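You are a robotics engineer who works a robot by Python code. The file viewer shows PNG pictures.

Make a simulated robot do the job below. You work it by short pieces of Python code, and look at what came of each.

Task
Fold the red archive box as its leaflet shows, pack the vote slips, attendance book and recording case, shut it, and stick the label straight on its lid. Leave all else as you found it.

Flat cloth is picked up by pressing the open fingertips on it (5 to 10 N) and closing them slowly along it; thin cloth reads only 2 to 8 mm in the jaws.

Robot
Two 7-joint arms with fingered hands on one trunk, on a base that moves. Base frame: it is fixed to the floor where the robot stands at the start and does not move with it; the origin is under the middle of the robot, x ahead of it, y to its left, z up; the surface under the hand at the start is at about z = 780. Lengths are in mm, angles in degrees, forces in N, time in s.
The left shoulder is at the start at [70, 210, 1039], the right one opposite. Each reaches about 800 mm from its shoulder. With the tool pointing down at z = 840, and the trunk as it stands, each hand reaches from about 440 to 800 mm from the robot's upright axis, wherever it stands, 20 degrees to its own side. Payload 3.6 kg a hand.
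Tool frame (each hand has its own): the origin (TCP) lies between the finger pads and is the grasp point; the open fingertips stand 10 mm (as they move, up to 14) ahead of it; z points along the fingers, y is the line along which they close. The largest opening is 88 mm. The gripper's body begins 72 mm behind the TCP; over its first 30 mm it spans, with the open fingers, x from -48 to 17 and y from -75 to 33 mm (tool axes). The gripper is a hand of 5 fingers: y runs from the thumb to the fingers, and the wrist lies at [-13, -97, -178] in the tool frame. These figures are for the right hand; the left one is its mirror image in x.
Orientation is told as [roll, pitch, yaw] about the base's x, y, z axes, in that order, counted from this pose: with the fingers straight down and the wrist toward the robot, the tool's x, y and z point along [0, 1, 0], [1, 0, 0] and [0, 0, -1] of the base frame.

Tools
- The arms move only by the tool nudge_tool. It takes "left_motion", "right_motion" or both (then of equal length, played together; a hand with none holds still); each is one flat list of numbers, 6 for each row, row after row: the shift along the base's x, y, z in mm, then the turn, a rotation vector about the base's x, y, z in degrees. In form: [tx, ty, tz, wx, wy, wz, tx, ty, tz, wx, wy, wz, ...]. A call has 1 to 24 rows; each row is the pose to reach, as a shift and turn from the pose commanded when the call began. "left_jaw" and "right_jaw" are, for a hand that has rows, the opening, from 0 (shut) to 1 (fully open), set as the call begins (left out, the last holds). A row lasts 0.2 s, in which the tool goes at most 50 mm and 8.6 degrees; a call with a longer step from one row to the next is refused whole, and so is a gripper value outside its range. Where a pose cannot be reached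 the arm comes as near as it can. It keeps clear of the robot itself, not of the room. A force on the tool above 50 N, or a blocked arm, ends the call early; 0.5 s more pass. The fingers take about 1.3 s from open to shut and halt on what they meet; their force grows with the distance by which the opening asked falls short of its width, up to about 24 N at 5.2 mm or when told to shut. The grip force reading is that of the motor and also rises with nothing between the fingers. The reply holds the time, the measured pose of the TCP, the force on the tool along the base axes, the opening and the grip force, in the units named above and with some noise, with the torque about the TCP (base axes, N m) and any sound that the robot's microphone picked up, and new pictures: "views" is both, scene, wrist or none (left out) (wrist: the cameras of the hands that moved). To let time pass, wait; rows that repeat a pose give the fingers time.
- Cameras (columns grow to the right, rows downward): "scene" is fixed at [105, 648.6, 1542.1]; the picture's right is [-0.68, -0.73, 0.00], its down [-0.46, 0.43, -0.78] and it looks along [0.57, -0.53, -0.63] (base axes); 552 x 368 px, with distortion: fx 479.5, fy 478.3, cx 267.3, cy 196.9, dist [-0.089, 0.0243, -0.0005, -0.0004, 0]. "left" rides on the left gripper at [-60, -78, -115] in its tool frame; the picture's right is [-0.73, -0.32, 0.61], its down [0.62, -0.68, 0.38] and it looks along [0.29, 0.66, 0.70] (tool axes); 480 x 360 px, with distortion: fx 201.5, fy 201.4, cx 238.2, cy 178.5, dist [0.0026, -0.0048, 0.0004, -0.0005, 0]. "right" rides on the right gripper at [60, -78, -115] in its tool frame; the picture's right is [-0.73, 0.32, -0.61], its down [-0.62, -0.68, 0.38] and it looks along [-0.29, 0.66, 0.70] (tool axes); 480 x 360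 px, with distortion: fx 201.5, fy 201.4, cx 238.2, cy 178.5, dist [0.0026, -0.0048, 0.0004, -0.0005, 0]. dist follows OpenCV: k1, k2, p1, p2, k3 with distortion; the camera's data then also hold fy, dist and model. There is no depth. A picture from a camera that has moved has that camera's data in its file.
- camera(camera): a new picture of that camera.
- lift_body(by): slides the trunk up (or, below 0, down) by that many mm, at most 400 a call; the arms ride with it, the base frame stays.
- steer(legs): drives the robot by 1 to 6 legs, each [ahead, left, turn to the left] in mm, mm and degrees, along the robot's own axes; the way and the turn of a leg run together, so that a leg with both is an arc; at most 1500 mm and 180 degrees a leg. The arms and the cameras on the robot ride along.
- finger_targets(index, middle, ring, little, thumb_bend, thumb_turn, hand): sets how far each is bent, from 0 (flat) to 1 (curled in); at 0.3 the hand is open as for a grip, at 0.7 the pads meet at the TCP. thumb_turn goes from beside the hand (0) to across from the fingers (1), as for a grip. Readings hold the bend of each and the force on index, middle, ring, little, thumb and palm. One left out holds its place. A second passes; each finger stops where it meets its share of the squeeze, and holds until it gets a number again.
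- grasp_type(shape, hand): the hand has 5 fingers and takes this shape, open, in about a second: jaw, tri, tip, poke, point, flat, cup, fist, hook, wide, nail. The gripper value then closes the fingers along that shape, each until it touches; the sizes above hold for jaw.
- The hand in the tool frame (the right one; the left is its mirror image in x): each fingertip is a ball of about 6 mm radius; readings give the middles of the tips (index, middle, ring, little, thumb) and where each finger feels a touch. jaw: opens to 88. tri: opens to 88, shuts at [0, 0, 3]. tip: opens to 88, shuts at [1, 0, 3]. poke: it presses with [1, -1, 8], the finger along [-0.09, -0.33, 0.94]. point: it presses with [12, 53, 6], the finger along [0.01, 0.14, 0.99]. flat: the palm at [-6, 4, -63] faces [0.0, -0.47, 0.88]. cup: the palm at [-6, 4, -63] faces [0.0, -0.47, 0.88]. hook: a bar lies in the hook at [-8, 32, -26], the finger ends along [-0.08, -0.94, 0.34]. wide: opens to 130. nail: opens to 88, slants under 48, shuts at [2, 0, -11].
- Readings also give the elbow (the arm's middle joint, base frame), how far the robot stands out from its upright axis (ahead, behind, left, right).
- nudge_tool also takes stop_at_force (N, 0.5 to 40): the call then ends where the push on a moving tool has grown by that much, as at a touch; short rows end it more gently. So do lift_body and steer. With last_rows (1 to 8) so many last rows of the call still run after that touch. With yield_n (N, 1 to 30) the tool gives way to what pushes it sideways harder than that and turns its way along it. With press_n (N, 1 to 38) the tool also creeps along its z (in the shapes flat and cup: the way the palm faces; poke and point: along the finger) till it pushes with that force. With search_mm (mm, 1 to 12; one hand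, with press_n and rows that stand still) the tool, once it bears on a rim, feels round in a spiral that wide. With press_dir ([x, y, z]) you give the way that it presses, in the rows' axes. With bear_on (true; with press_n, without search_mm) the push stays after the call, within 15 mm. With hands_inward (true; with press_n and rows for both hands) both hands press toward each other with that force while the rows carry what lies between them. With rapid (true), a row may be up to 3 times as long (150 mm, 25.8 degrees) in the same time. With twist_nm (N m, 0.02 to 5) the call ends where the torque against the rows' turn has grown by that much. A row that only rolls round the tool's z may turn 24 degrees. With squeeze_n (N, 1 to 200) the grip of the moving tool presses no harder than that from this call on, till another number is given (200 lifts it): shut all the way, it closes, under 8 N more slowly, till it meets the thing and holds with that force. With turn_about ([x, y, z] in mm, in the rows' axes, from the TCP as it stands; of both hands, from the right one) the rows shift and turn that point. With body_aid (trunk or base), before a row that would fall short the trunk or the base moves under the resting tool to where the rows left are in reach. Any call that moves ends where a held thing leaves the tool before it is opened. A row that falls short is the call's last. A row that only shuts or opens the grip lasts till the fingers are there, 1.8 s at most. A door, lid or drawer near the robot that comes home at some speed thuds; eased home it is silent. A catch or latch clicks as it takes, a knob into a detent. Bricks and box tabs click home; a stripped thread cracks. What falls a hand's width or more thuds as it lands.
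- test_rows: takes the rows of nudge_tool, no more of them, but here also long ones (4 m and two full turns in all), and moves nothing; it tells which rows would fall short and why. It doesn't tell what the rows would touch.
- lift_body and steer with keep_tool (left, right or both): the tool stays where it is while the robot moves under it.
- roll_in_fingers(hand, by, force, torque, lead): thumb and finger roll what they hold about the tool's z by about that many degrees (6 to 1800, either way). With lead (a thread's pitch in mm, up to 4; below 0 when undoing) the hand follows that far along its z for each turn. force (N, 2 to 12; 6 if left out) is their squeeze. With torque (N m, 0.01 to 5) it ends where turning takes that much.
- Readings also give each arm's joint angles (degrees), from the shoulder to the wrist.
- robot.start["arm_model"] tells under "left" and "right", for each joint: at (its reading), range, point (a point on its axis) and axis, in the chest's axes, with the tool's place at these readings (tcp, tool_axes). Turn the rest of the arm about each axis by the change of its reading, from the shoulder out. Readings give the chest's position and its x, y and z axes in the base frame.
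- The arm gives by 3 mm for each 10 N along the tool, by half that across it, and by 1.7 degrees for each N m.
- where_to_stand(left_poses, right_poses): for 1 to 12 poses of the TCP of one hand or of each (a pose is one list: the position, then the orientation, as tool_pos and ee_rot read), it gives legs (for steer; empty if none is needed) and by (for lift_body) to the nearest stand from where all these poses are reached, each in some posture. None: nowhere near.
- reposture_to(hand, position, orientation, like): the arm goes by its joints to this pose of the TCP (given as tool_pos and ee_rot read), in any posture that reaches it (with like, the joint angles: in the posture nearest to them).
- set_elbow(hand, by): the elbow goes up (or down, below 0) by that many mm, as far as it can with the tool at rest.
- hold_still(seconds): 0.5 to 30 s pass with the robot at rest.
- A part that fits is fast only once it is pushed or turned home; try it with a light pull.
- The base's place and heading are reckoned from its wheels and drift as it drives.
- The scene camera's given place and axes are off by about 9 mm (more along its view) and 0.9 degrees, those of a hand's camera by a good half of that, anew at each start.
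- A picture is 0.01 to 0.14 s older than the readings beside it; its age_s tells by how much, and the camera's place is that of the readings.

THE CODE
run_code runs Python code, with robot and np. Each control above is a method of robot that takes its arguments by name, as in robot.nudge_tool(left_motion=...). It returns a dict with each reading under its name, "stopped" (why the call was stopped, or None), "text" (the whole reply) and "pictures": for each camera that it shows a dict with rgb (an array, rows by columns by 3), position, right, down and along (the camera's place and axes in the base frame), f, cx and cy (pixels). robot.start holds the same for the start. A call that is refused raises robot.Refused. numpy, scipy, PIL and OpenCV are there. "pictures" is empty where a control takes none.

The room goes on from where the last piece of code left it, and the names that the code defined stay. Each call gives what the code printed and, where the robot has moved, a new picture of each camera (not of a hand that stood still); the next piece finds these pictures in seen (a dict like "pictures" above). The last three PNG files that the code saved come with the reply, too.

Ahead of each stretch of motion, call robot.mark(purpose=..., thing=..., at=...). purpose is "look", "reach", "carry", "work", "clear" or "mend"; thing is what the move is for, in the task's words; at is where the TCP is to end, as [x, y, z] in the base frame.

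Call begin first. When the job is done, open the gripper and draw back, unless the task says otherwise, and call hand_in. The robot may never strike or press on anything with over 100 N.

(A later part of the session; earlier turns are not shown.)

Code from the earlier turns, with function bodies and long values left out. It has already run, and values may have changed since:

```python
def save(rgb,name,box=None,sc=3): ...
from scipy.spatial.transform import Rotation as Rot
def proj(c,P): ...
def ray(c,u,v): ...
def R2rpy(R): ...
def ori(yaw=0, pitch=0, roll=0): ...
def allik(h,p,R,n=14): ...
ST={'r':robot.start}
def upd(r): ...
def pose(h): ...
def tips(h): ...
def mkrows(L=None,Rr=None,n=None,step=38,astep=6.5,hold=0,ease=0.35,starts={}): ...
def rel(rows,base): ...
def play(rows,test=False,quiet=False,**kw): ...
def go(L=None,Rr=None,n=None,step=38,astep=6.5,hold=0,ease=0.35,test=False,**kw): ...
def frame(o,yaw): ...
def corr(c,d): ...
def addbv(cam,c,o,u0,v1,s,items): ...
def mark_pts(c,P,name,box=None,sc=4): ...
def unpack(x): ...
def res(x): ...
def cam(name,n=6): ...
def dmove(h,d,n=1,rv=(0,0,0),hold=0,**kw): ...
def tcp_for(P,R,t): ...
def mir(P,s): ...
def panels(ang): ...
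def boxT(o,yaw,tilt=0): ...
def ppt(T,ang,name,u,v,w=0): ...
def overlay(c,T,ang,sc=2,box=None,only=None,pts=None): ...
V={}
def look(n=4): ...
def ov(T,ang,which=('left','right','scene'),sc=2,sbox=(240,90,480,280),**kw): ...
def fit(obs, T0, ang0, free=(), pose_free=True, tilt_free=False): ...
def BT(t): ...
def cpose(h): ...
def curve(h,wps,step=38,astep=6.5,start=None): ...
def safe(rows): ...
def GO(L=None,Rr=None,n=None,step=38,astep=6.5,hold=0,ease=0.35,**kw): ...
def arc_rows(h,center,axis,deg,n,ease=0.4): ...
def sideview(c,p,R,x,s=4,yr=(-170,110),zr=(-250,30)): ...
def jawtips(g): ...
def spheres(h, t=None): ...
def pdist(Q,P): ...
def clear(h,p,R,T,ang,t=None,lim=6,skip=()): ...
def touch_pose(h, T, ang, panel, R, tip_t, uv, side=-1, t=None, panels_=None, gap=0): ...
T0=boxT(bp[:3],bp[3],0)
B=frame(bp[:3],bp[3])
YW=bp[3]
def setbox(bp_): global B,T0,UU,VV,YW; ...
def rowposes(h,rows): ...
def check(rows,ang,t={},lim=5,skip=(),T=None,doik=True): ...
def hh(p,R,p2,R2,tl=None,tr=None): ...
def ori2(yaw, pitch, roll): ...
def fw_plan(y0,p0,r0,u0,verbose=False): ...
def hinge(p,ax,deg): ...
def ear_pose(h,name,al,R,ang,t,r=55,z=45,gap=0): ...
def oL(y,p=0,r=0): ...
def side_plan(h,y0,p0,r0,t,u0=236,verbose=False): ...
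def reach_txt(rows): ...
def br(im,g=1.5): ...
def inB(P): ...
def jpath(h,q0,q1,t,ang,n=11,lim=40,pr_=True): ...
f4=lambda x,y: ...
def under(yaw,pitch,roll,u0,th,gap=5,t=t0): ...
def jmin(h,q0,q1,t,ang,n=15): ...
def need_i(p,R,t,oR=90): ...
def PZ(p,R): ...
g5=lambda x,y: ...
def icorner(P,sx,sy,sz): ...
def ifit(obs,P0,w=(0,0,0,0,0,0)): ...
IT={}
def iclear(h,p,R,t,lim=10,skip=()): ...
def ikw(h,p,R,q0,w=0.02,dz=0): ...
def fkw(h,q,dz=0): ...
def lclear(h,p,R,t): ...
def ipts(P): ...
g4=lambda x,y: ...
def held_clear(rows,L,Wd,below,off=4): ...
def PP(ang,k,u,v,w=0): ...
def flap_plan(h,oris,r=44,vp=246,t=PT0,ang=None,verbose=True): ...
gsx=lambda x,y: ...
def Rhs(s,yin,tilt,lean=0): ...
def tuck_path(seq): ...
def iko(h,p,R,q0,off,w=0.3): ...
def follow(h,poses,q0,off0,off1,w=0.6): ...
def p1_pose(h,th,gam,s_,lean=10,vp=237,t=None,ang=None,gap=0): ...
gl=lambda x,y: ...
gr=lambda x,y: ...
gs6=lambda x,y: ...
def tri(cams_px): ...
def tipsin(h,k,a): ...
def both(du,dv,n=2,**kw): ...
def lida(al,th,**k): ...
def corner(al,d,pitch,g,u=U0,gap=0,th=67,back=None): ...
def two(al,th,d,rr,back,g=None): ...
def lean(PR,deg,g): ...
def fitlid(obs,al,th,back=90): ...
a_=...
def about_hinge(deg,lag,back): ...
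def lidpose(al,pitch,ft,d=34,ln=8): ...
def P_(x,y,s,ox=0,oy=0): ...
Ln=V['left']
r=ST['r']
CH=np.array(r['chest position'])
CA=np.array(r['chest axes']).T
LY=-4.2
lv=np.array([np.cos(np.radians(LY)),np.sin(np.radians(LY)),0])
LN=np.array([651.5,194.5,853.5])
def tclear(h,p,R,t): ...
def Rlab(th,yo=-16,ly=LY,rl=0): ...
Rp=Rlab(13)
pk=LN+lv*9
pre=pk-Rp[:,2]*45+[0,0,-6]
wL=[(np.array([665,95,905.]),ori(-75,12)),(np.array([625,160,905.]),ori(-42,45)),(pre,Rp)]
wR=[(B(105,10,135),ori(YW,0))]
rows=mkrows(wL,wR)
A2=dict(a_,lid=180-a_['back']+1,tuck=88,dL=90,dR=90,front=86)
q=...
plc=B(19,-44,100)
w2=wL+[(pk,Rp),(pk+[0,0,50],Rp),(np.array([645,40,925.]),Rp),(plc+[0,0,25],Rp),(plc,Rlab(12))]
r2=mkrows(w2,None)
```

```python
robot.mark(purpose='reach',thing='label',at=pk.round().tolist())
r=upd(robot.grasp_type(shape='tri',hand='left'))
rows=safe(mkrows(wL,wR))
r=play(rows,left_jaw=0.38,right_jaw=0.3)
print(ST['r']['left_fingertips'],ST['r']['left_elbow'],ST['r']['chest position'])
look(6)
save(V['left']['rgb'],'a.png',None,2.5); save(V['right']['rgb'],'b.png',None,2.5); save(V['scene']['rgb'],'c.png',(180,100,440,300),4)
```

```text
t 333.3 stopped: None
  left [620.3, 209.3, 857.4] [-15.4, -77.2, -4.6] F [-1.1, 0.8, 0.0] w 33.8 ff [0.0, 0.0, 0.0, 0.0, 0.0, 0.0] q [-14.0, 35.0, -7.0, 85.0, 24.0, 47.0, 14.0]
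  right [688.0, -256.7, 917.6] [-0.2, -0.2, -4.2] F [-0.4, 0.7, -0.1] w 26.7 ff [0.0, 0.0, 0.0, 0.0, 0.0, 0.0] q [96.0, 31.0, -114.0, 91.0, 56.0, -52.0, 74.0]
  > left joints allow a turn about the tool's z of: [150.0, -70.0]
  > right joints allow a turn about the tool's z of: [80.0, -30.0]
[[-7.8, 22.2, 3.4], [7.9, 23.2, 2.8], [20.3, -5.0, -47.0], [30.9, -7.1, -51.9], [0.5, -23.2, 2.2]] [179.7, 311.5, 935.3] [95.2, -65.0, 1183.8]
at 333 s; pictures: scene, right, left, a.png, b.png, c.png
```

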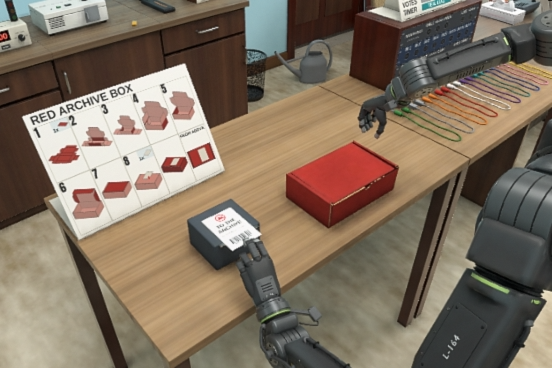

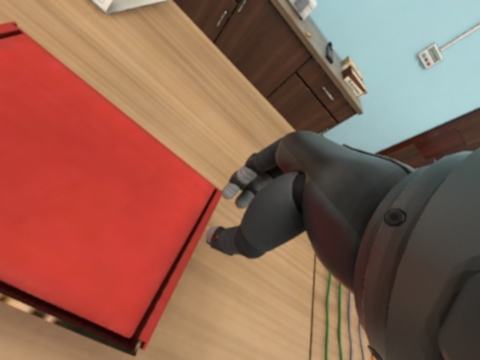

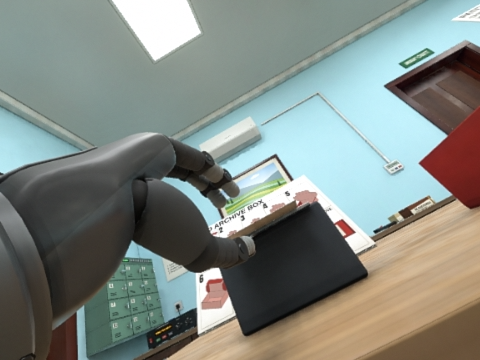

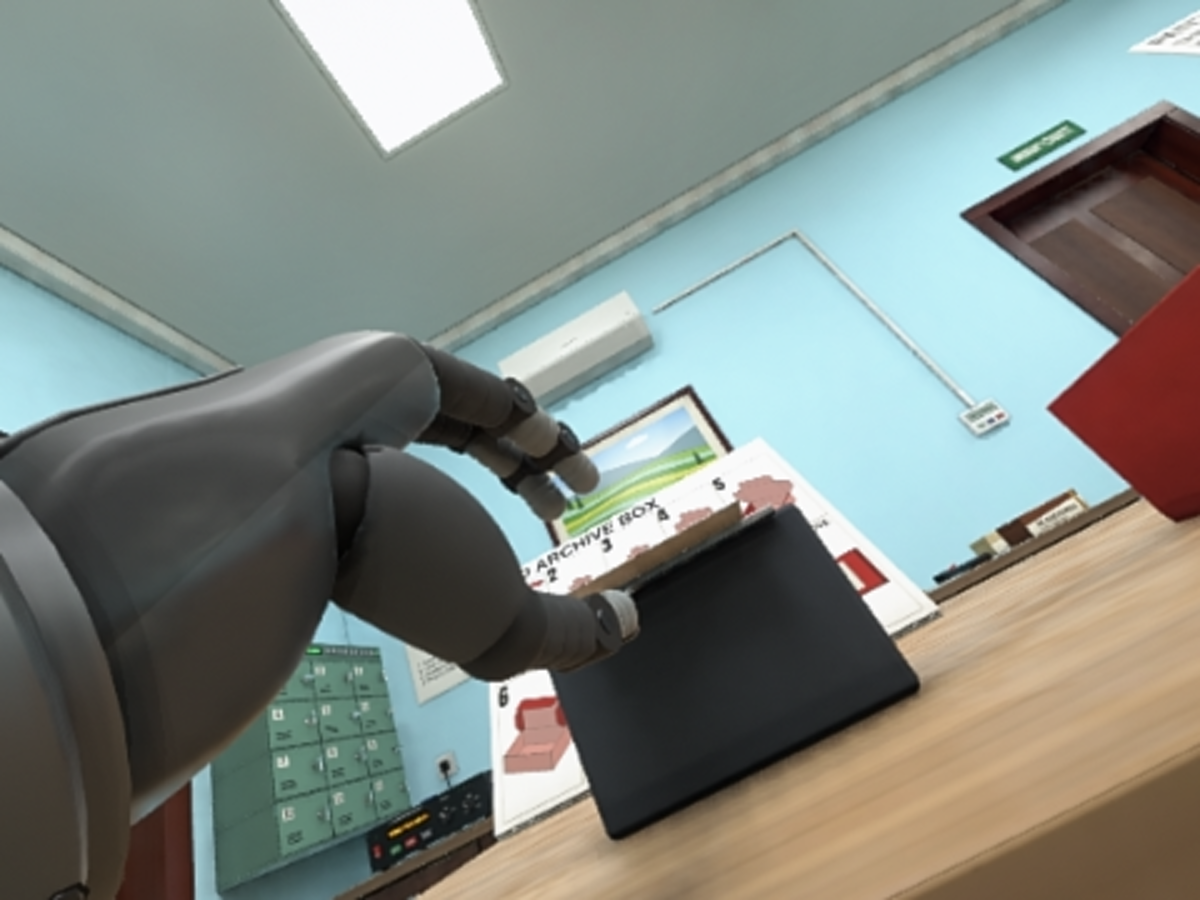

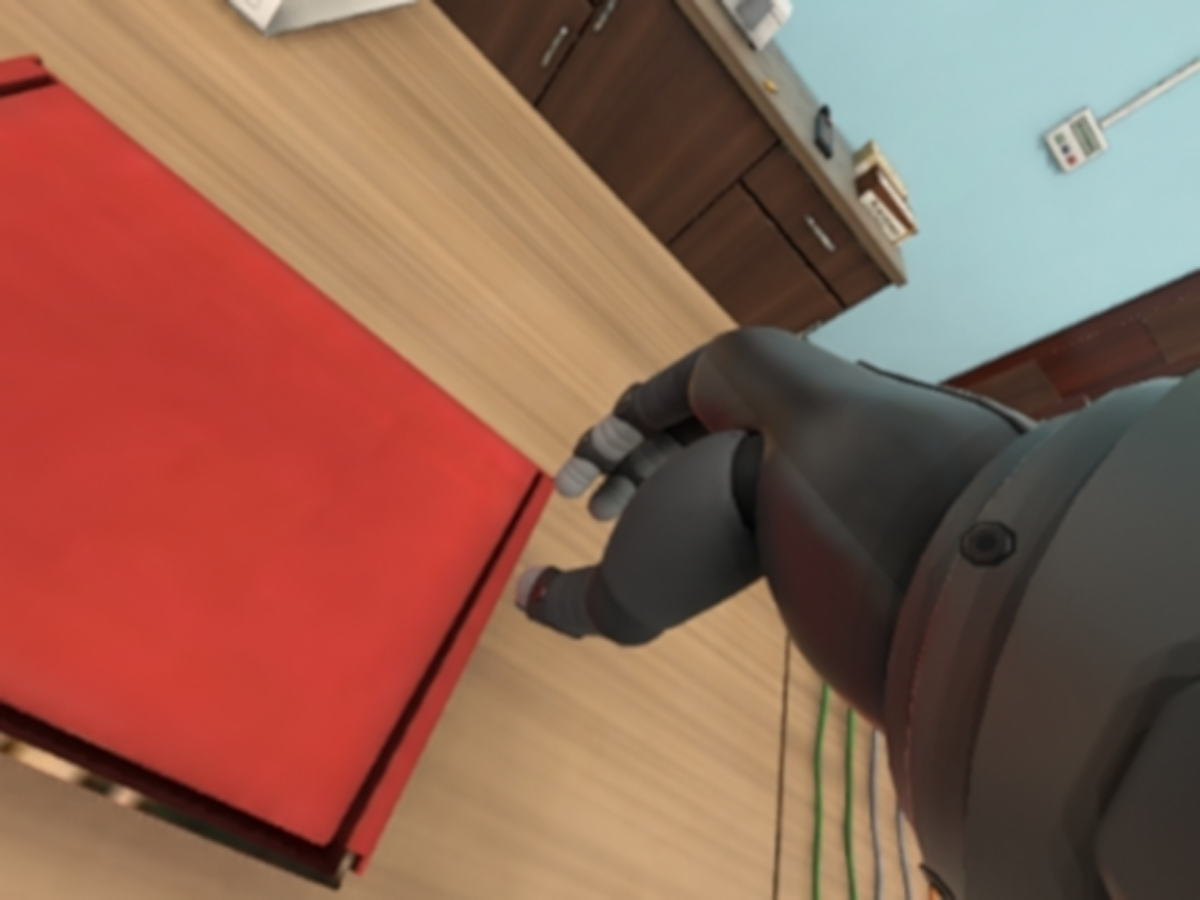

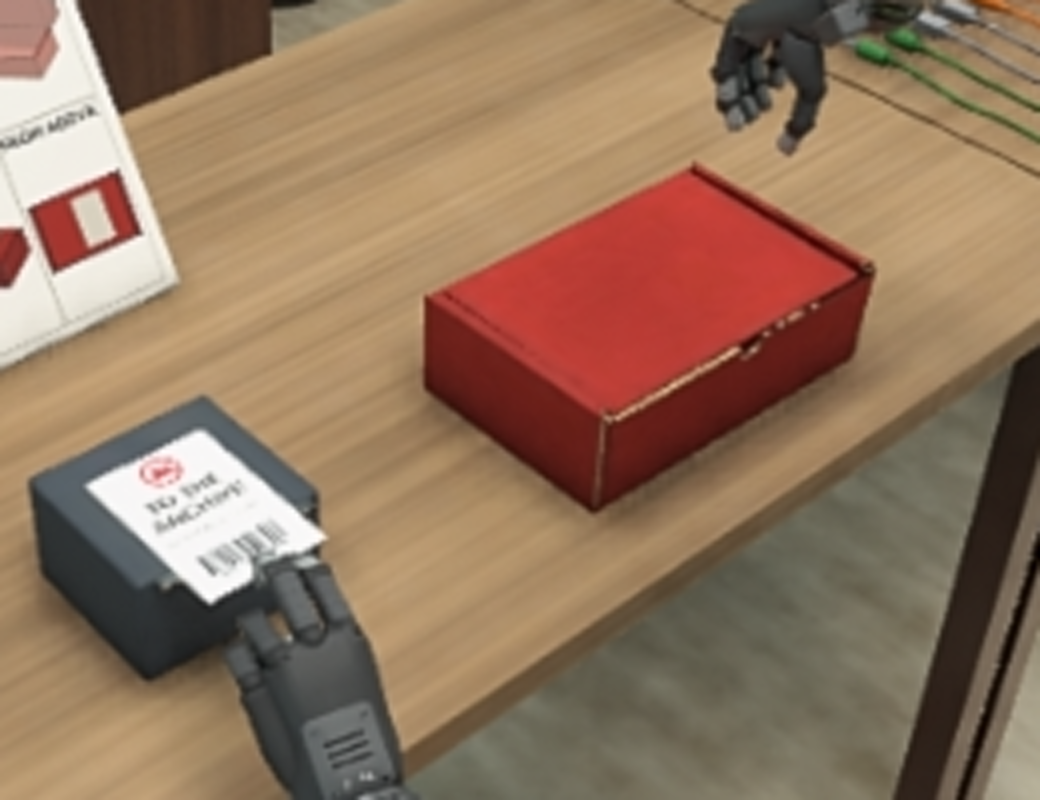

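```python
Lb=V['left']; S=V['scene']
save(Lb['rgb'],'a.png',(205,175,335,265),9)
save(S['rgb'],'b.png',(185,195,275,275),11)
for n,X in (('nl',[654.3,233.8,853.5]),('nr',[648.8,155.3,853.5])): print(n,(proj(Lb,X)[0]+.5-[205,175])*9,(proj(S,X)[0]+.5-[185,195])*11)
```

```text
nl [135.56488215 640.89683704] [526.01134756 617.34820291]
nr [862.41480338 244.16794239] [860.72381043 431.29521528]
at 333 s; pictures: a.png, b.png
```

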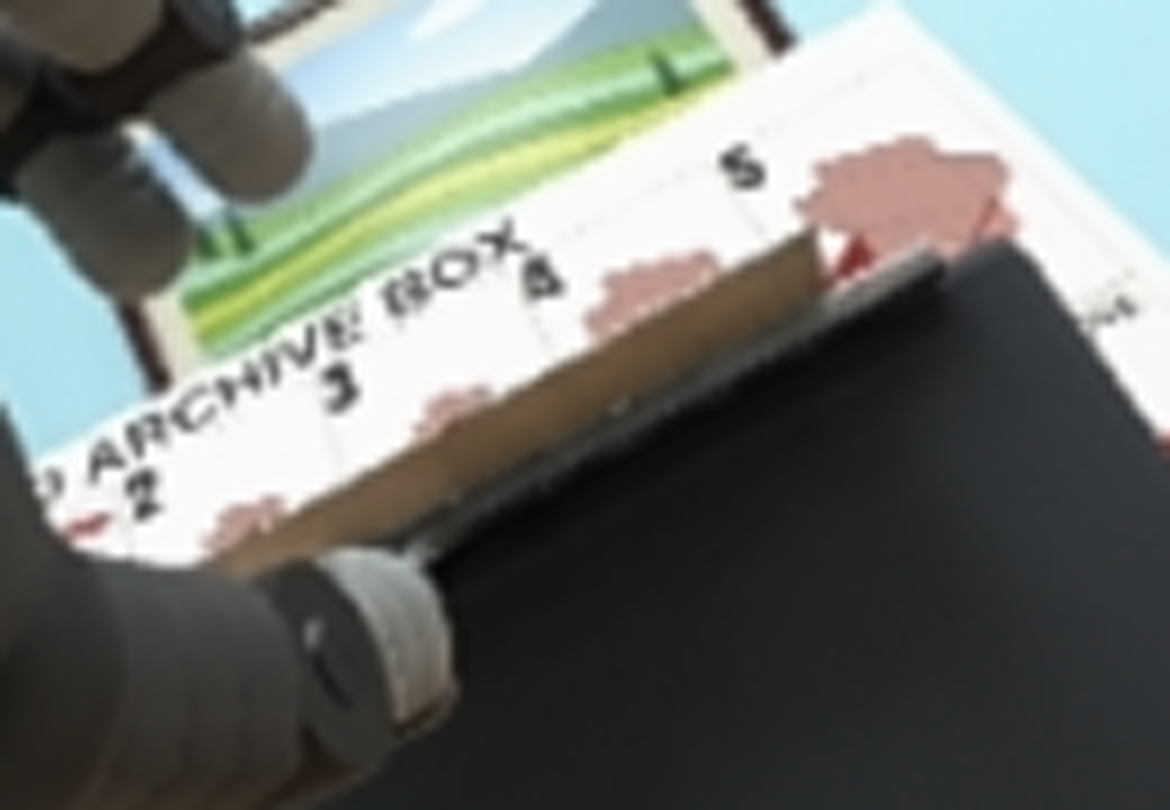

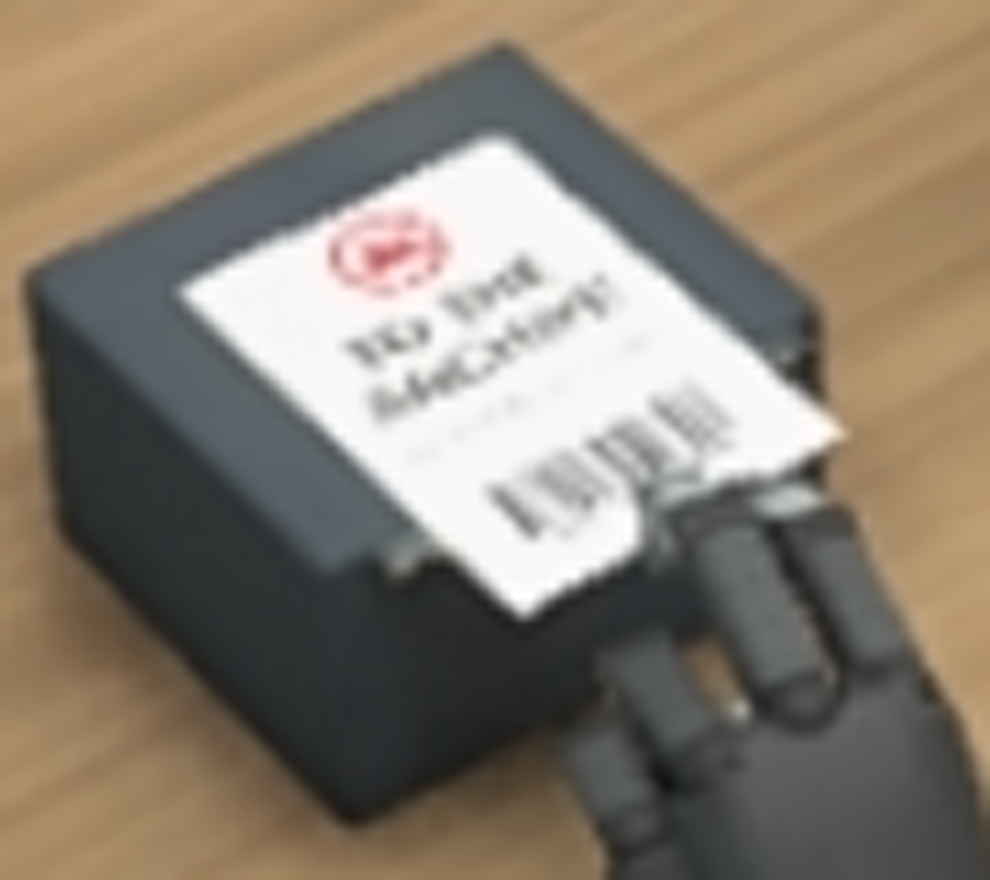

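```python
nr=[(Lb,P_(818,228,9,205,175)),(S,P_(851,436,11,185,195)),(Ln,P_(1181,973,3))]
for o in (nr,nr[:2],[nr[0],nr[2]]):
    X=tri(o); print(X.round(1),[(proj(c,X)[0]-p).round(1).tolist() for c,p in o])
print('cam',Lb['position'])
# near edge points seen from below, intersected with the vertical plane through the near edge
for off in (-3,0,3):
  for px in (P_(818,228,9,205,175),P_(215,563,9,205,175)):
    d=np.array(ray(Lb,*px)).ravel(); c0=np.array(Lb['position']); t=((LN+lv*off-c0)@lv)/(d@lv); print(off,(c0+d*t).round(1))
print('lip front right',tri([(Lb,P_(932,250,9,205,175)),(Ln,P_(985,951,3))]).round(1))
print('tips px',(proj(Lb,tips('left'))+.5-[205,175])*9)
print('scene tips',(proj(S,tips('left'))+.5-[185,195])*11)
```

```text
[648.2 157.2 855.6] [[1.5, 0.5], [0.4, -0.6], [4.8, 5.1]]
[647.  158.8 856. ] [[-0.3, 0.5], [0.2, -0.1]]
[648.6 156.6 856.7] [[1.5, -0.8], [2.4, 4.0]]
cam [479.87652099 191.50470077 810.25741698]
-3 [645.9 158.5 855.9]
-3 [650.6 223.1 855.6]
0 [648.8 157.9 856.7]
0 [653.6 223.7 856.4]
3 [651.8 157.4 857.6]
3 [656.7 224.2 857.2]
lip front right [671.7 142.9 855.5]
tips px [[ 266.72316502  160.16389573]
 [ 133.90277284  253.80185924]
 [-400.47135117  467.00639495]
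 [-572.50959324  572.35468312]
 [ 372.12836372  672.59872074]]
scene tips [[763.27928787 510.08003183]
 [682.89351989 535.18714694]
 [741.69405126 827.5534301 ]
 [696.89915864 872.6464748 ]
 [762.01784874 730.40582416]]
at 333 s; pictures: none, as the robot has not moved
```

```python
LN=np.array([650.5,196,855.])
pk=LN+lv*12-Rp[:,2]*3
err=pose('left')[0]-cpose('left')[0]; print('err',err.round(1))
robot.mark(purpose='reach',thing='label',at=pk.round().tolist())
r=GO(L=[(pk,Rp)],n=4,left_jaw=0.28)
look(4)
save(V['left']['rgb'],'a.png',(180,160,360,290),6); save(V['scene']['rgb'],'b.png',(185,195,275,275),10)
print(tips('left').round(1))
```

```text
err [0. 0. 0.]
t 334.6 stopped: None
  left [659.2, 195.8, 856.7] [-17.4, -76.8, -2.8] F [1.2, -0.4, 0.4] w 22.8 ff [0.0, 0.0, 0.1, 0.0, 0.1, 0.0] q [-6.0, 34.0, -10.0, 79.0, 23.0, 45.0, 15.0]
  > left joints allow a turn about the tool's z of: [200.0, -70.0]
[[664.1 187.8 874.3]
 [668.6 201.7 873.1]
 [622.8 232.  859.1]
 [619.5 242.1 859.5]
 [658.1 194.9 837.9]]
at 335 s; pictures: scene, left, a.png, b.png
```

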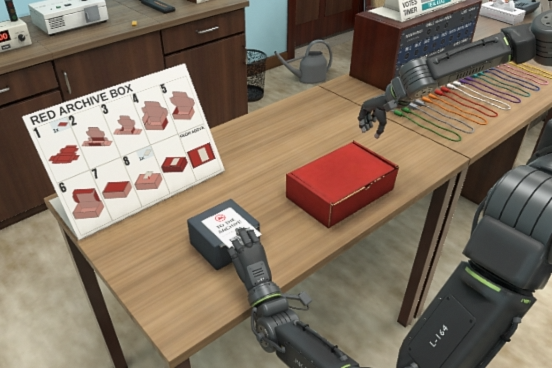

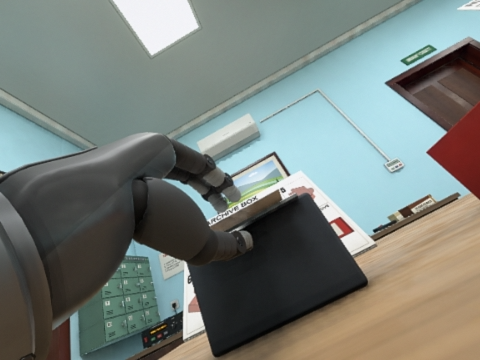

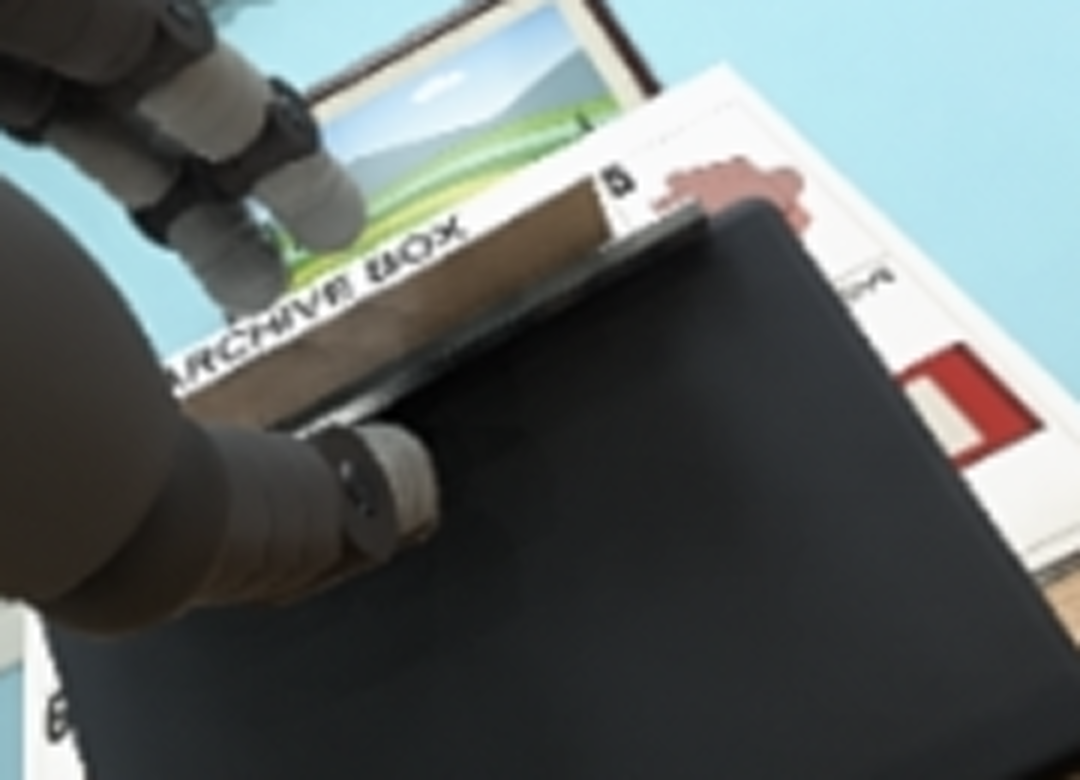

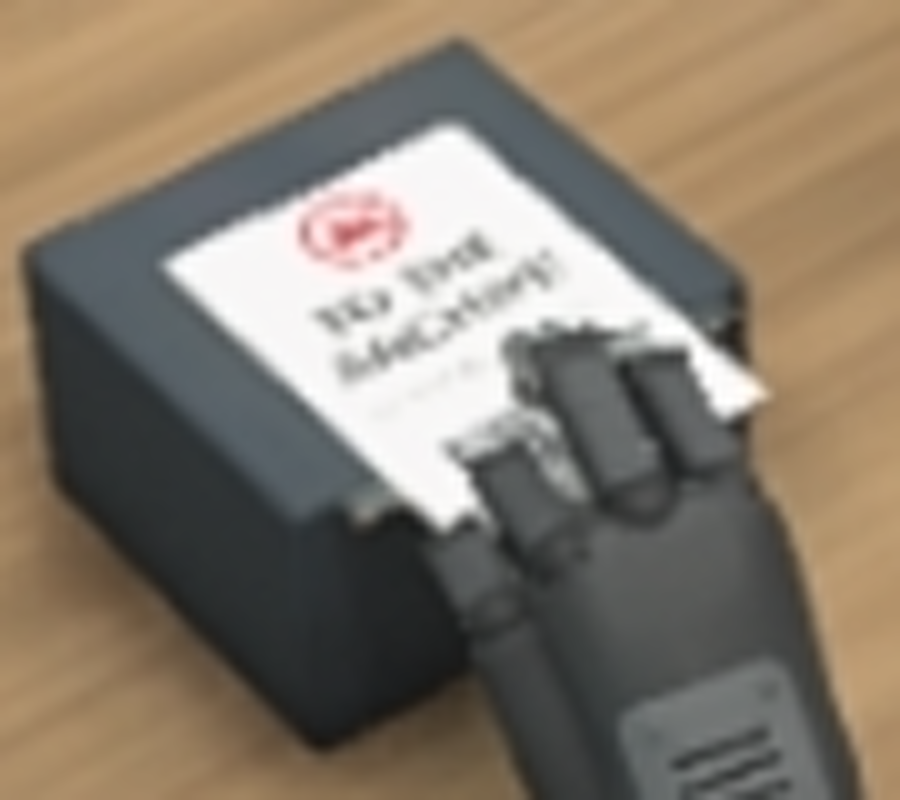

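```python
r=dmove('left',[0,0,0],n=1,left_jaw=0,squeeze_n=12)
print(r['text'])
look(4)
save(V['left']['rgb'],'a.png',(180,160,360,290),6); save(V['scene']['rgb'],'b.png',(185,195,275,275),10)
print(tips('left').round(1))
```

```text
t 336.1 stopped: None
  left [659.7, 195.4, 856.7] [-17.4, -76.8, -2.9] F [0.2, -0.7, -0.3] w 0.0 ff [5.9, 3.8, 0.1, 0.1, 9.3, 0.1] q [-6.0, 34.0, -10.0, 79.0, 23.0, 45.0, 15.0]
  > left joints allow a turn about the tool's z of: [200.0, -70.0]
clock: 336.1
left_tool_pos: [659.7, 195.4, 856.7]
left_ee_rot: [-17.4, -76.8, -2.9]
left_ft_force: [0.2, -0.7, -0.3]
left_mean force: [-0.22, -0.12, -0.03]
left_torque: [-0.02, -0.03, -0.02]
left_gripper_width: 0.0
left_finger_force: 11.9
left_shape: tri
left_bend: [0.7, 0.71, 0.96, 0.98, 0.7, 1.0]
left_finger forces: [5.9, 3.8, 0.1, 0.1, 9.3, 0.1]
left_fingertips: [[-6.7, 2.9, 4.3], [7.3, 4.2, 3.5], [21.2, -6.3, -48.2], [30.7, -7.3, -53.1], [0.3, -5.5, 3.1]]
left_touch: [[-7.3, 0.9, 5.4], [7.9, 1.5, 3.2], -, -, [-0.2, -0.8, 3.5]]
left_joint angles: [-5.5, 33.6, -10.1, 79.1, 23.3, 45.3, 15.3]
left_elbow: [211.2, 294.2, 925.6]
right_tool_pos: [688.2, -256.8, 917.4]
right_ee_rot: [-0.2, -0.1, -4.2]
right_ft_force: [-0.4, 0.0, -0.5]
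right_mean force: [0.02, -0.1, 0.01]
right_torque: [0.0, -0.01, 0.0]
right_gripper_width: 26.7
right_finger_force: 0.1
right_shape: jaw
right_bend: [0.58, 0.58, 0.58, 0.58, 0.58, 1.0]
right_finger forces: [0.1, 0.0, 0.0, 0.1, 0.1, 0.0]
right_fingertips: [[5.5, 19.0, 4.3], [-8.4, 19.5, 3.0], [-23.0, 20.4, -0.6], [-36.0, 20.4, -9.9], [0.2, -20.2, 2.0]]
right_joint angles: [95.6, 31.3, -114.2, 90.9, 56.0, -52.1, 74.4]
right_elbow: [390.4, -454.6, 1198.5]
left joints allow a turn about the tool's z of: [200.0, -70.0]
trunk travel left (down, up): [-720.0, 220.0]
robot x, y, heading: [95.0, -64.1, -7.4]
stands out: [667.0, 267.0, 448.0, 422.0]
chest position: [95.7, -65.2, 1183.8]
chest axes: [[0.992, -0.1264, -0.0028], [0.1264, 0.992, -0.0005], [0.0028, 0.0001, 1.0]]
[[662.  187.6 859. ]
 [666.3 201.  859.5]
 [621.5 232.  859.6]
 [620.  242.6 859.1]
 [661.4 194.7 850.6]]
at 336 s; pictures: scene, left, a.png, b.png
```

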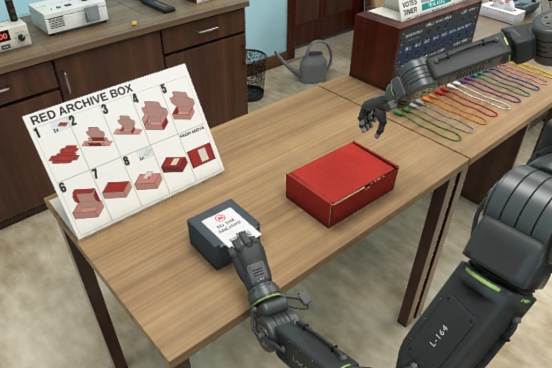

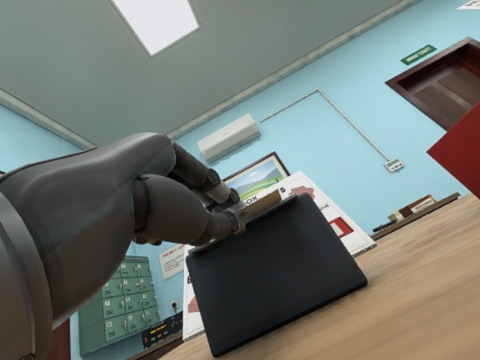

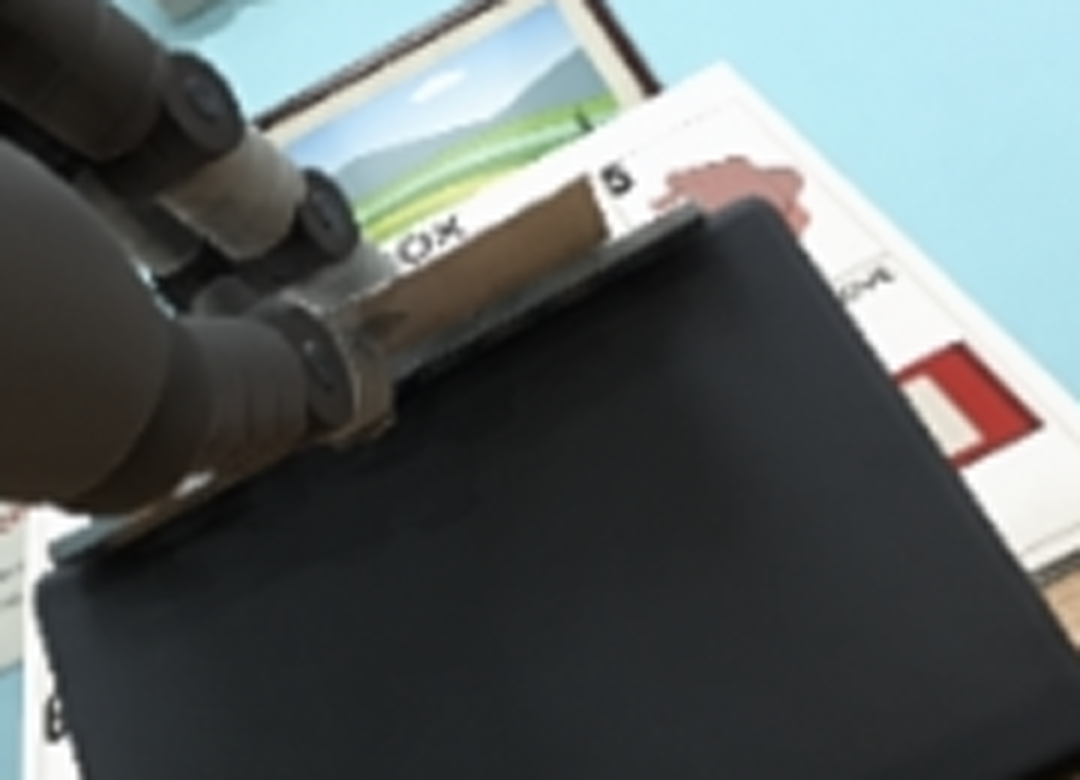

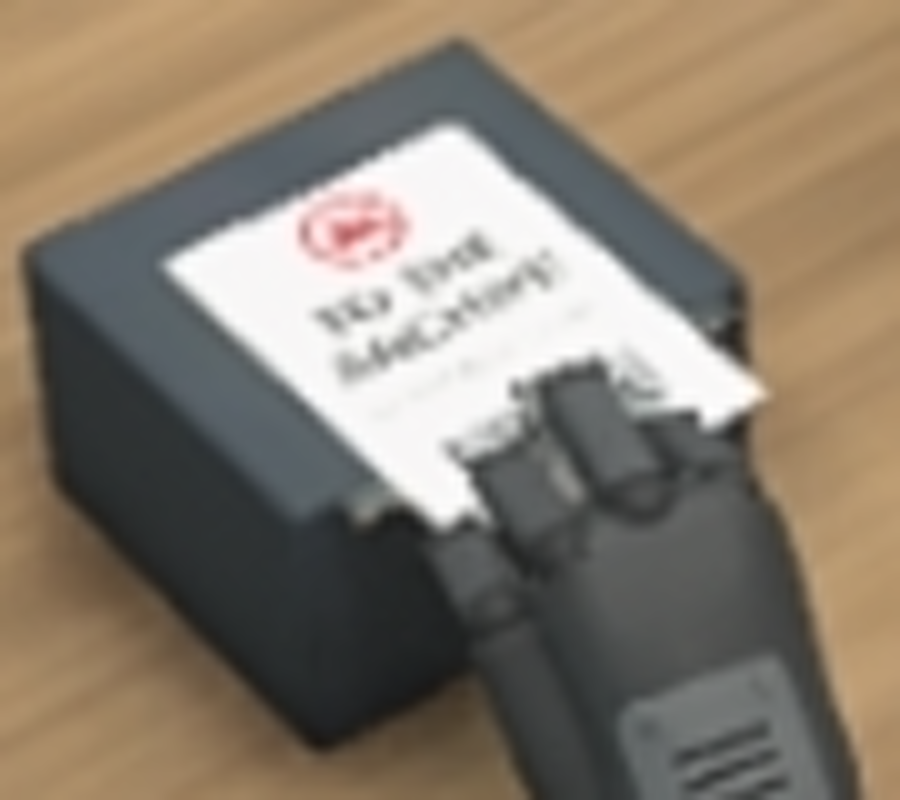

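```python
robot.mark(purpose='carry',thing='label',at=B(19,-45,95).round().tolist())
r=dmove('left',[-3,0,24],n=6,stop_at_force=7)
print(r['left_touch'],r['left_fingertips'])
look(4)
save(V['left']['rgb'],'a.png',(150,130,390,330),4.5); save(V['scene']['rgb'],'b.png',(185,185,275,275),10)
```

```text
t 337.7 stopped: None
  left [656.2, 196.4, 878.9] [-17.3, -76.8, -2.9] F [0.4, -0.7, -0.3] w 0.0 ff [6.2, 4.8, 0.0, 0.0, 11.0, 0.1] q [-8.0, 35.0, -8.0, 86.0, 25.0, 41.0, 14.0]
  > left joints allow a turn about the tool's z of: [210.0, -60.0]
[[-5.0, -0.3, 3.7], [8.7, 0.3, 2.9], None, None, [1.0, 0.4, 2.9]] [[-5.6, 4.4, 4.0], [7.3, 4.6, 2.7], [20.7, -5.3, -54.1], [31.3, -4.8, -59.0], [0.4, -3.8, 3.8]]
at 338 s; pictures: scene, left, a.png, b.png
```

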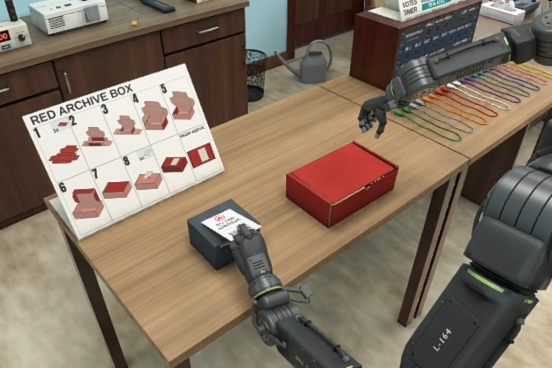

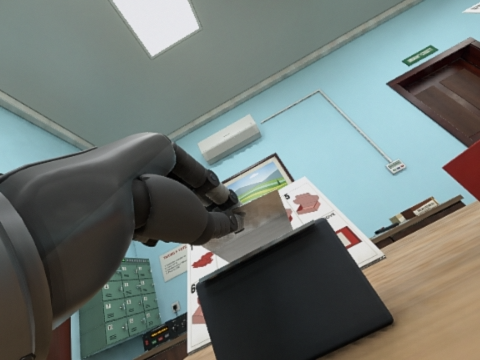

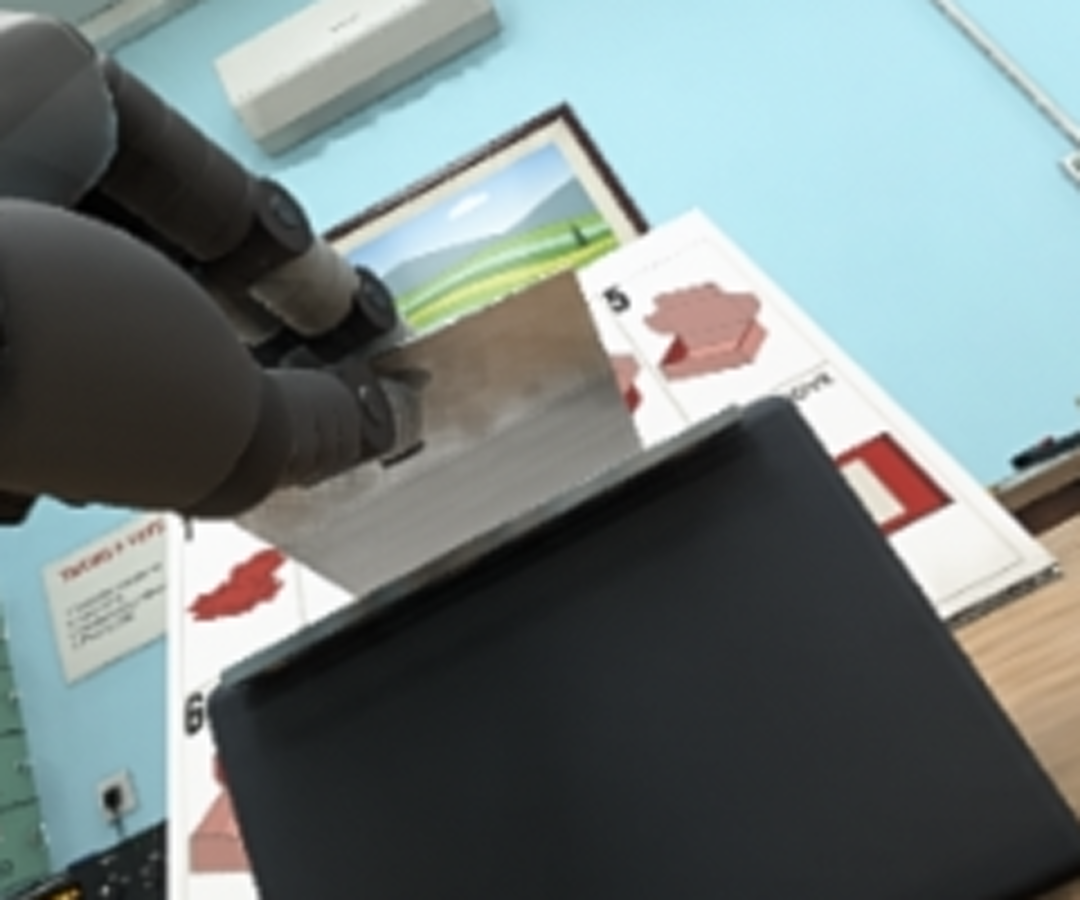

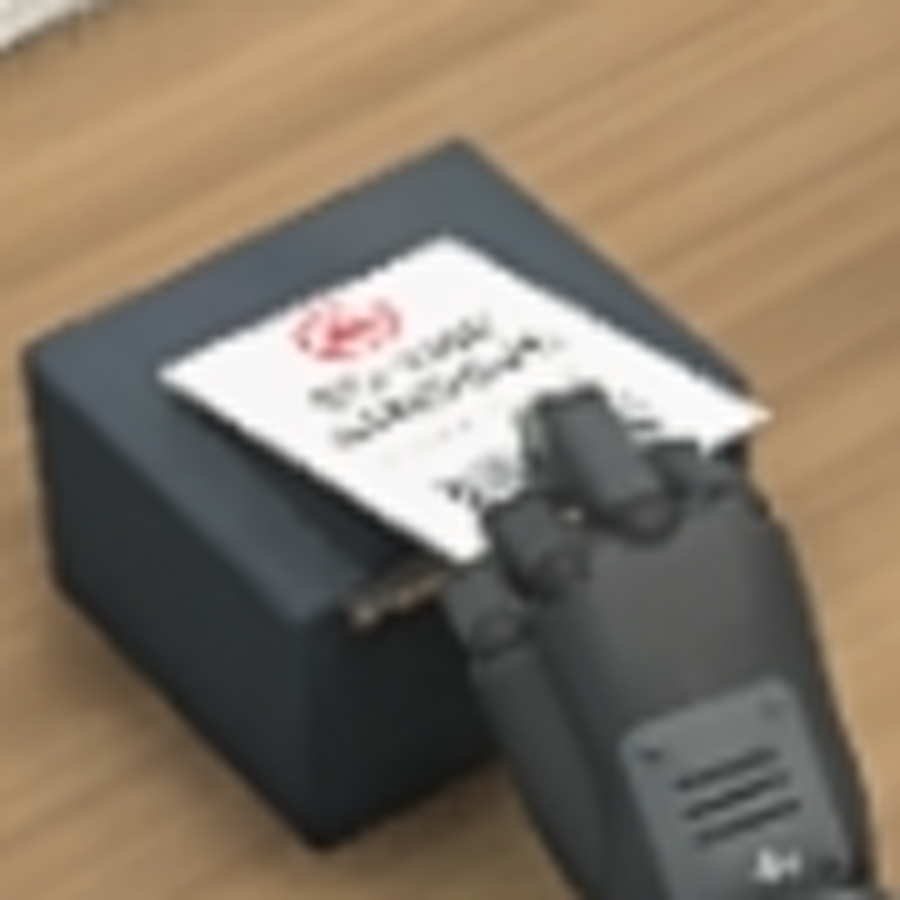

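```python
p0,R0_=cpose('left')
hov=B(19,-48,135)
w=[(p0+[-4,-8,32],Rp),(np.array([646,100,930.]),Rp),(np.array([638,-60,930.]),Rp),(hov,Rp)]
r=GO(L=w,step=30)
print(r['left_touch'],r['left_fingertips'],r['left_elbow'])
look(6)
save(V['left']['rgb'],'a.png',(150,130,390,330),4.5); save(V['scene']['rgb'],'b.png',(275,115,415,240),8); save(V['right']['rgb'],'c.png',None,2.5)
```

```text
t 341.8 stopped: None
  left [636.8, -165.7, 918.6] [-15.5, -77.1, -4.6] F [0.1, 0.3, 0.2] w 0.0 ff [6.1, 5.0, 0.0, 0.1, 11.0, 0.1] q [2.0, -7.0, -28.0, 87.0, 30.0, 28.0, -35.0]
  > left joints allow a turn about the tool's z of: [250.0, 0.0]
[[-4.9, -0.5, 4.3], [7.3, 1.2, 2.9], None, None, [0.9, -0.3, 3.2]] [[-5.6, 4.4, 4.0], [7.3, 4.6, 2.7], [21.2, -3.9, -55.9], [30.9, -3.3, -60.4], [0.8, -3.8, 2.0]] [219.0, 76.7, 883.9]
at 342 s; pictures: scene, left, a.png, b.png, c.png
```

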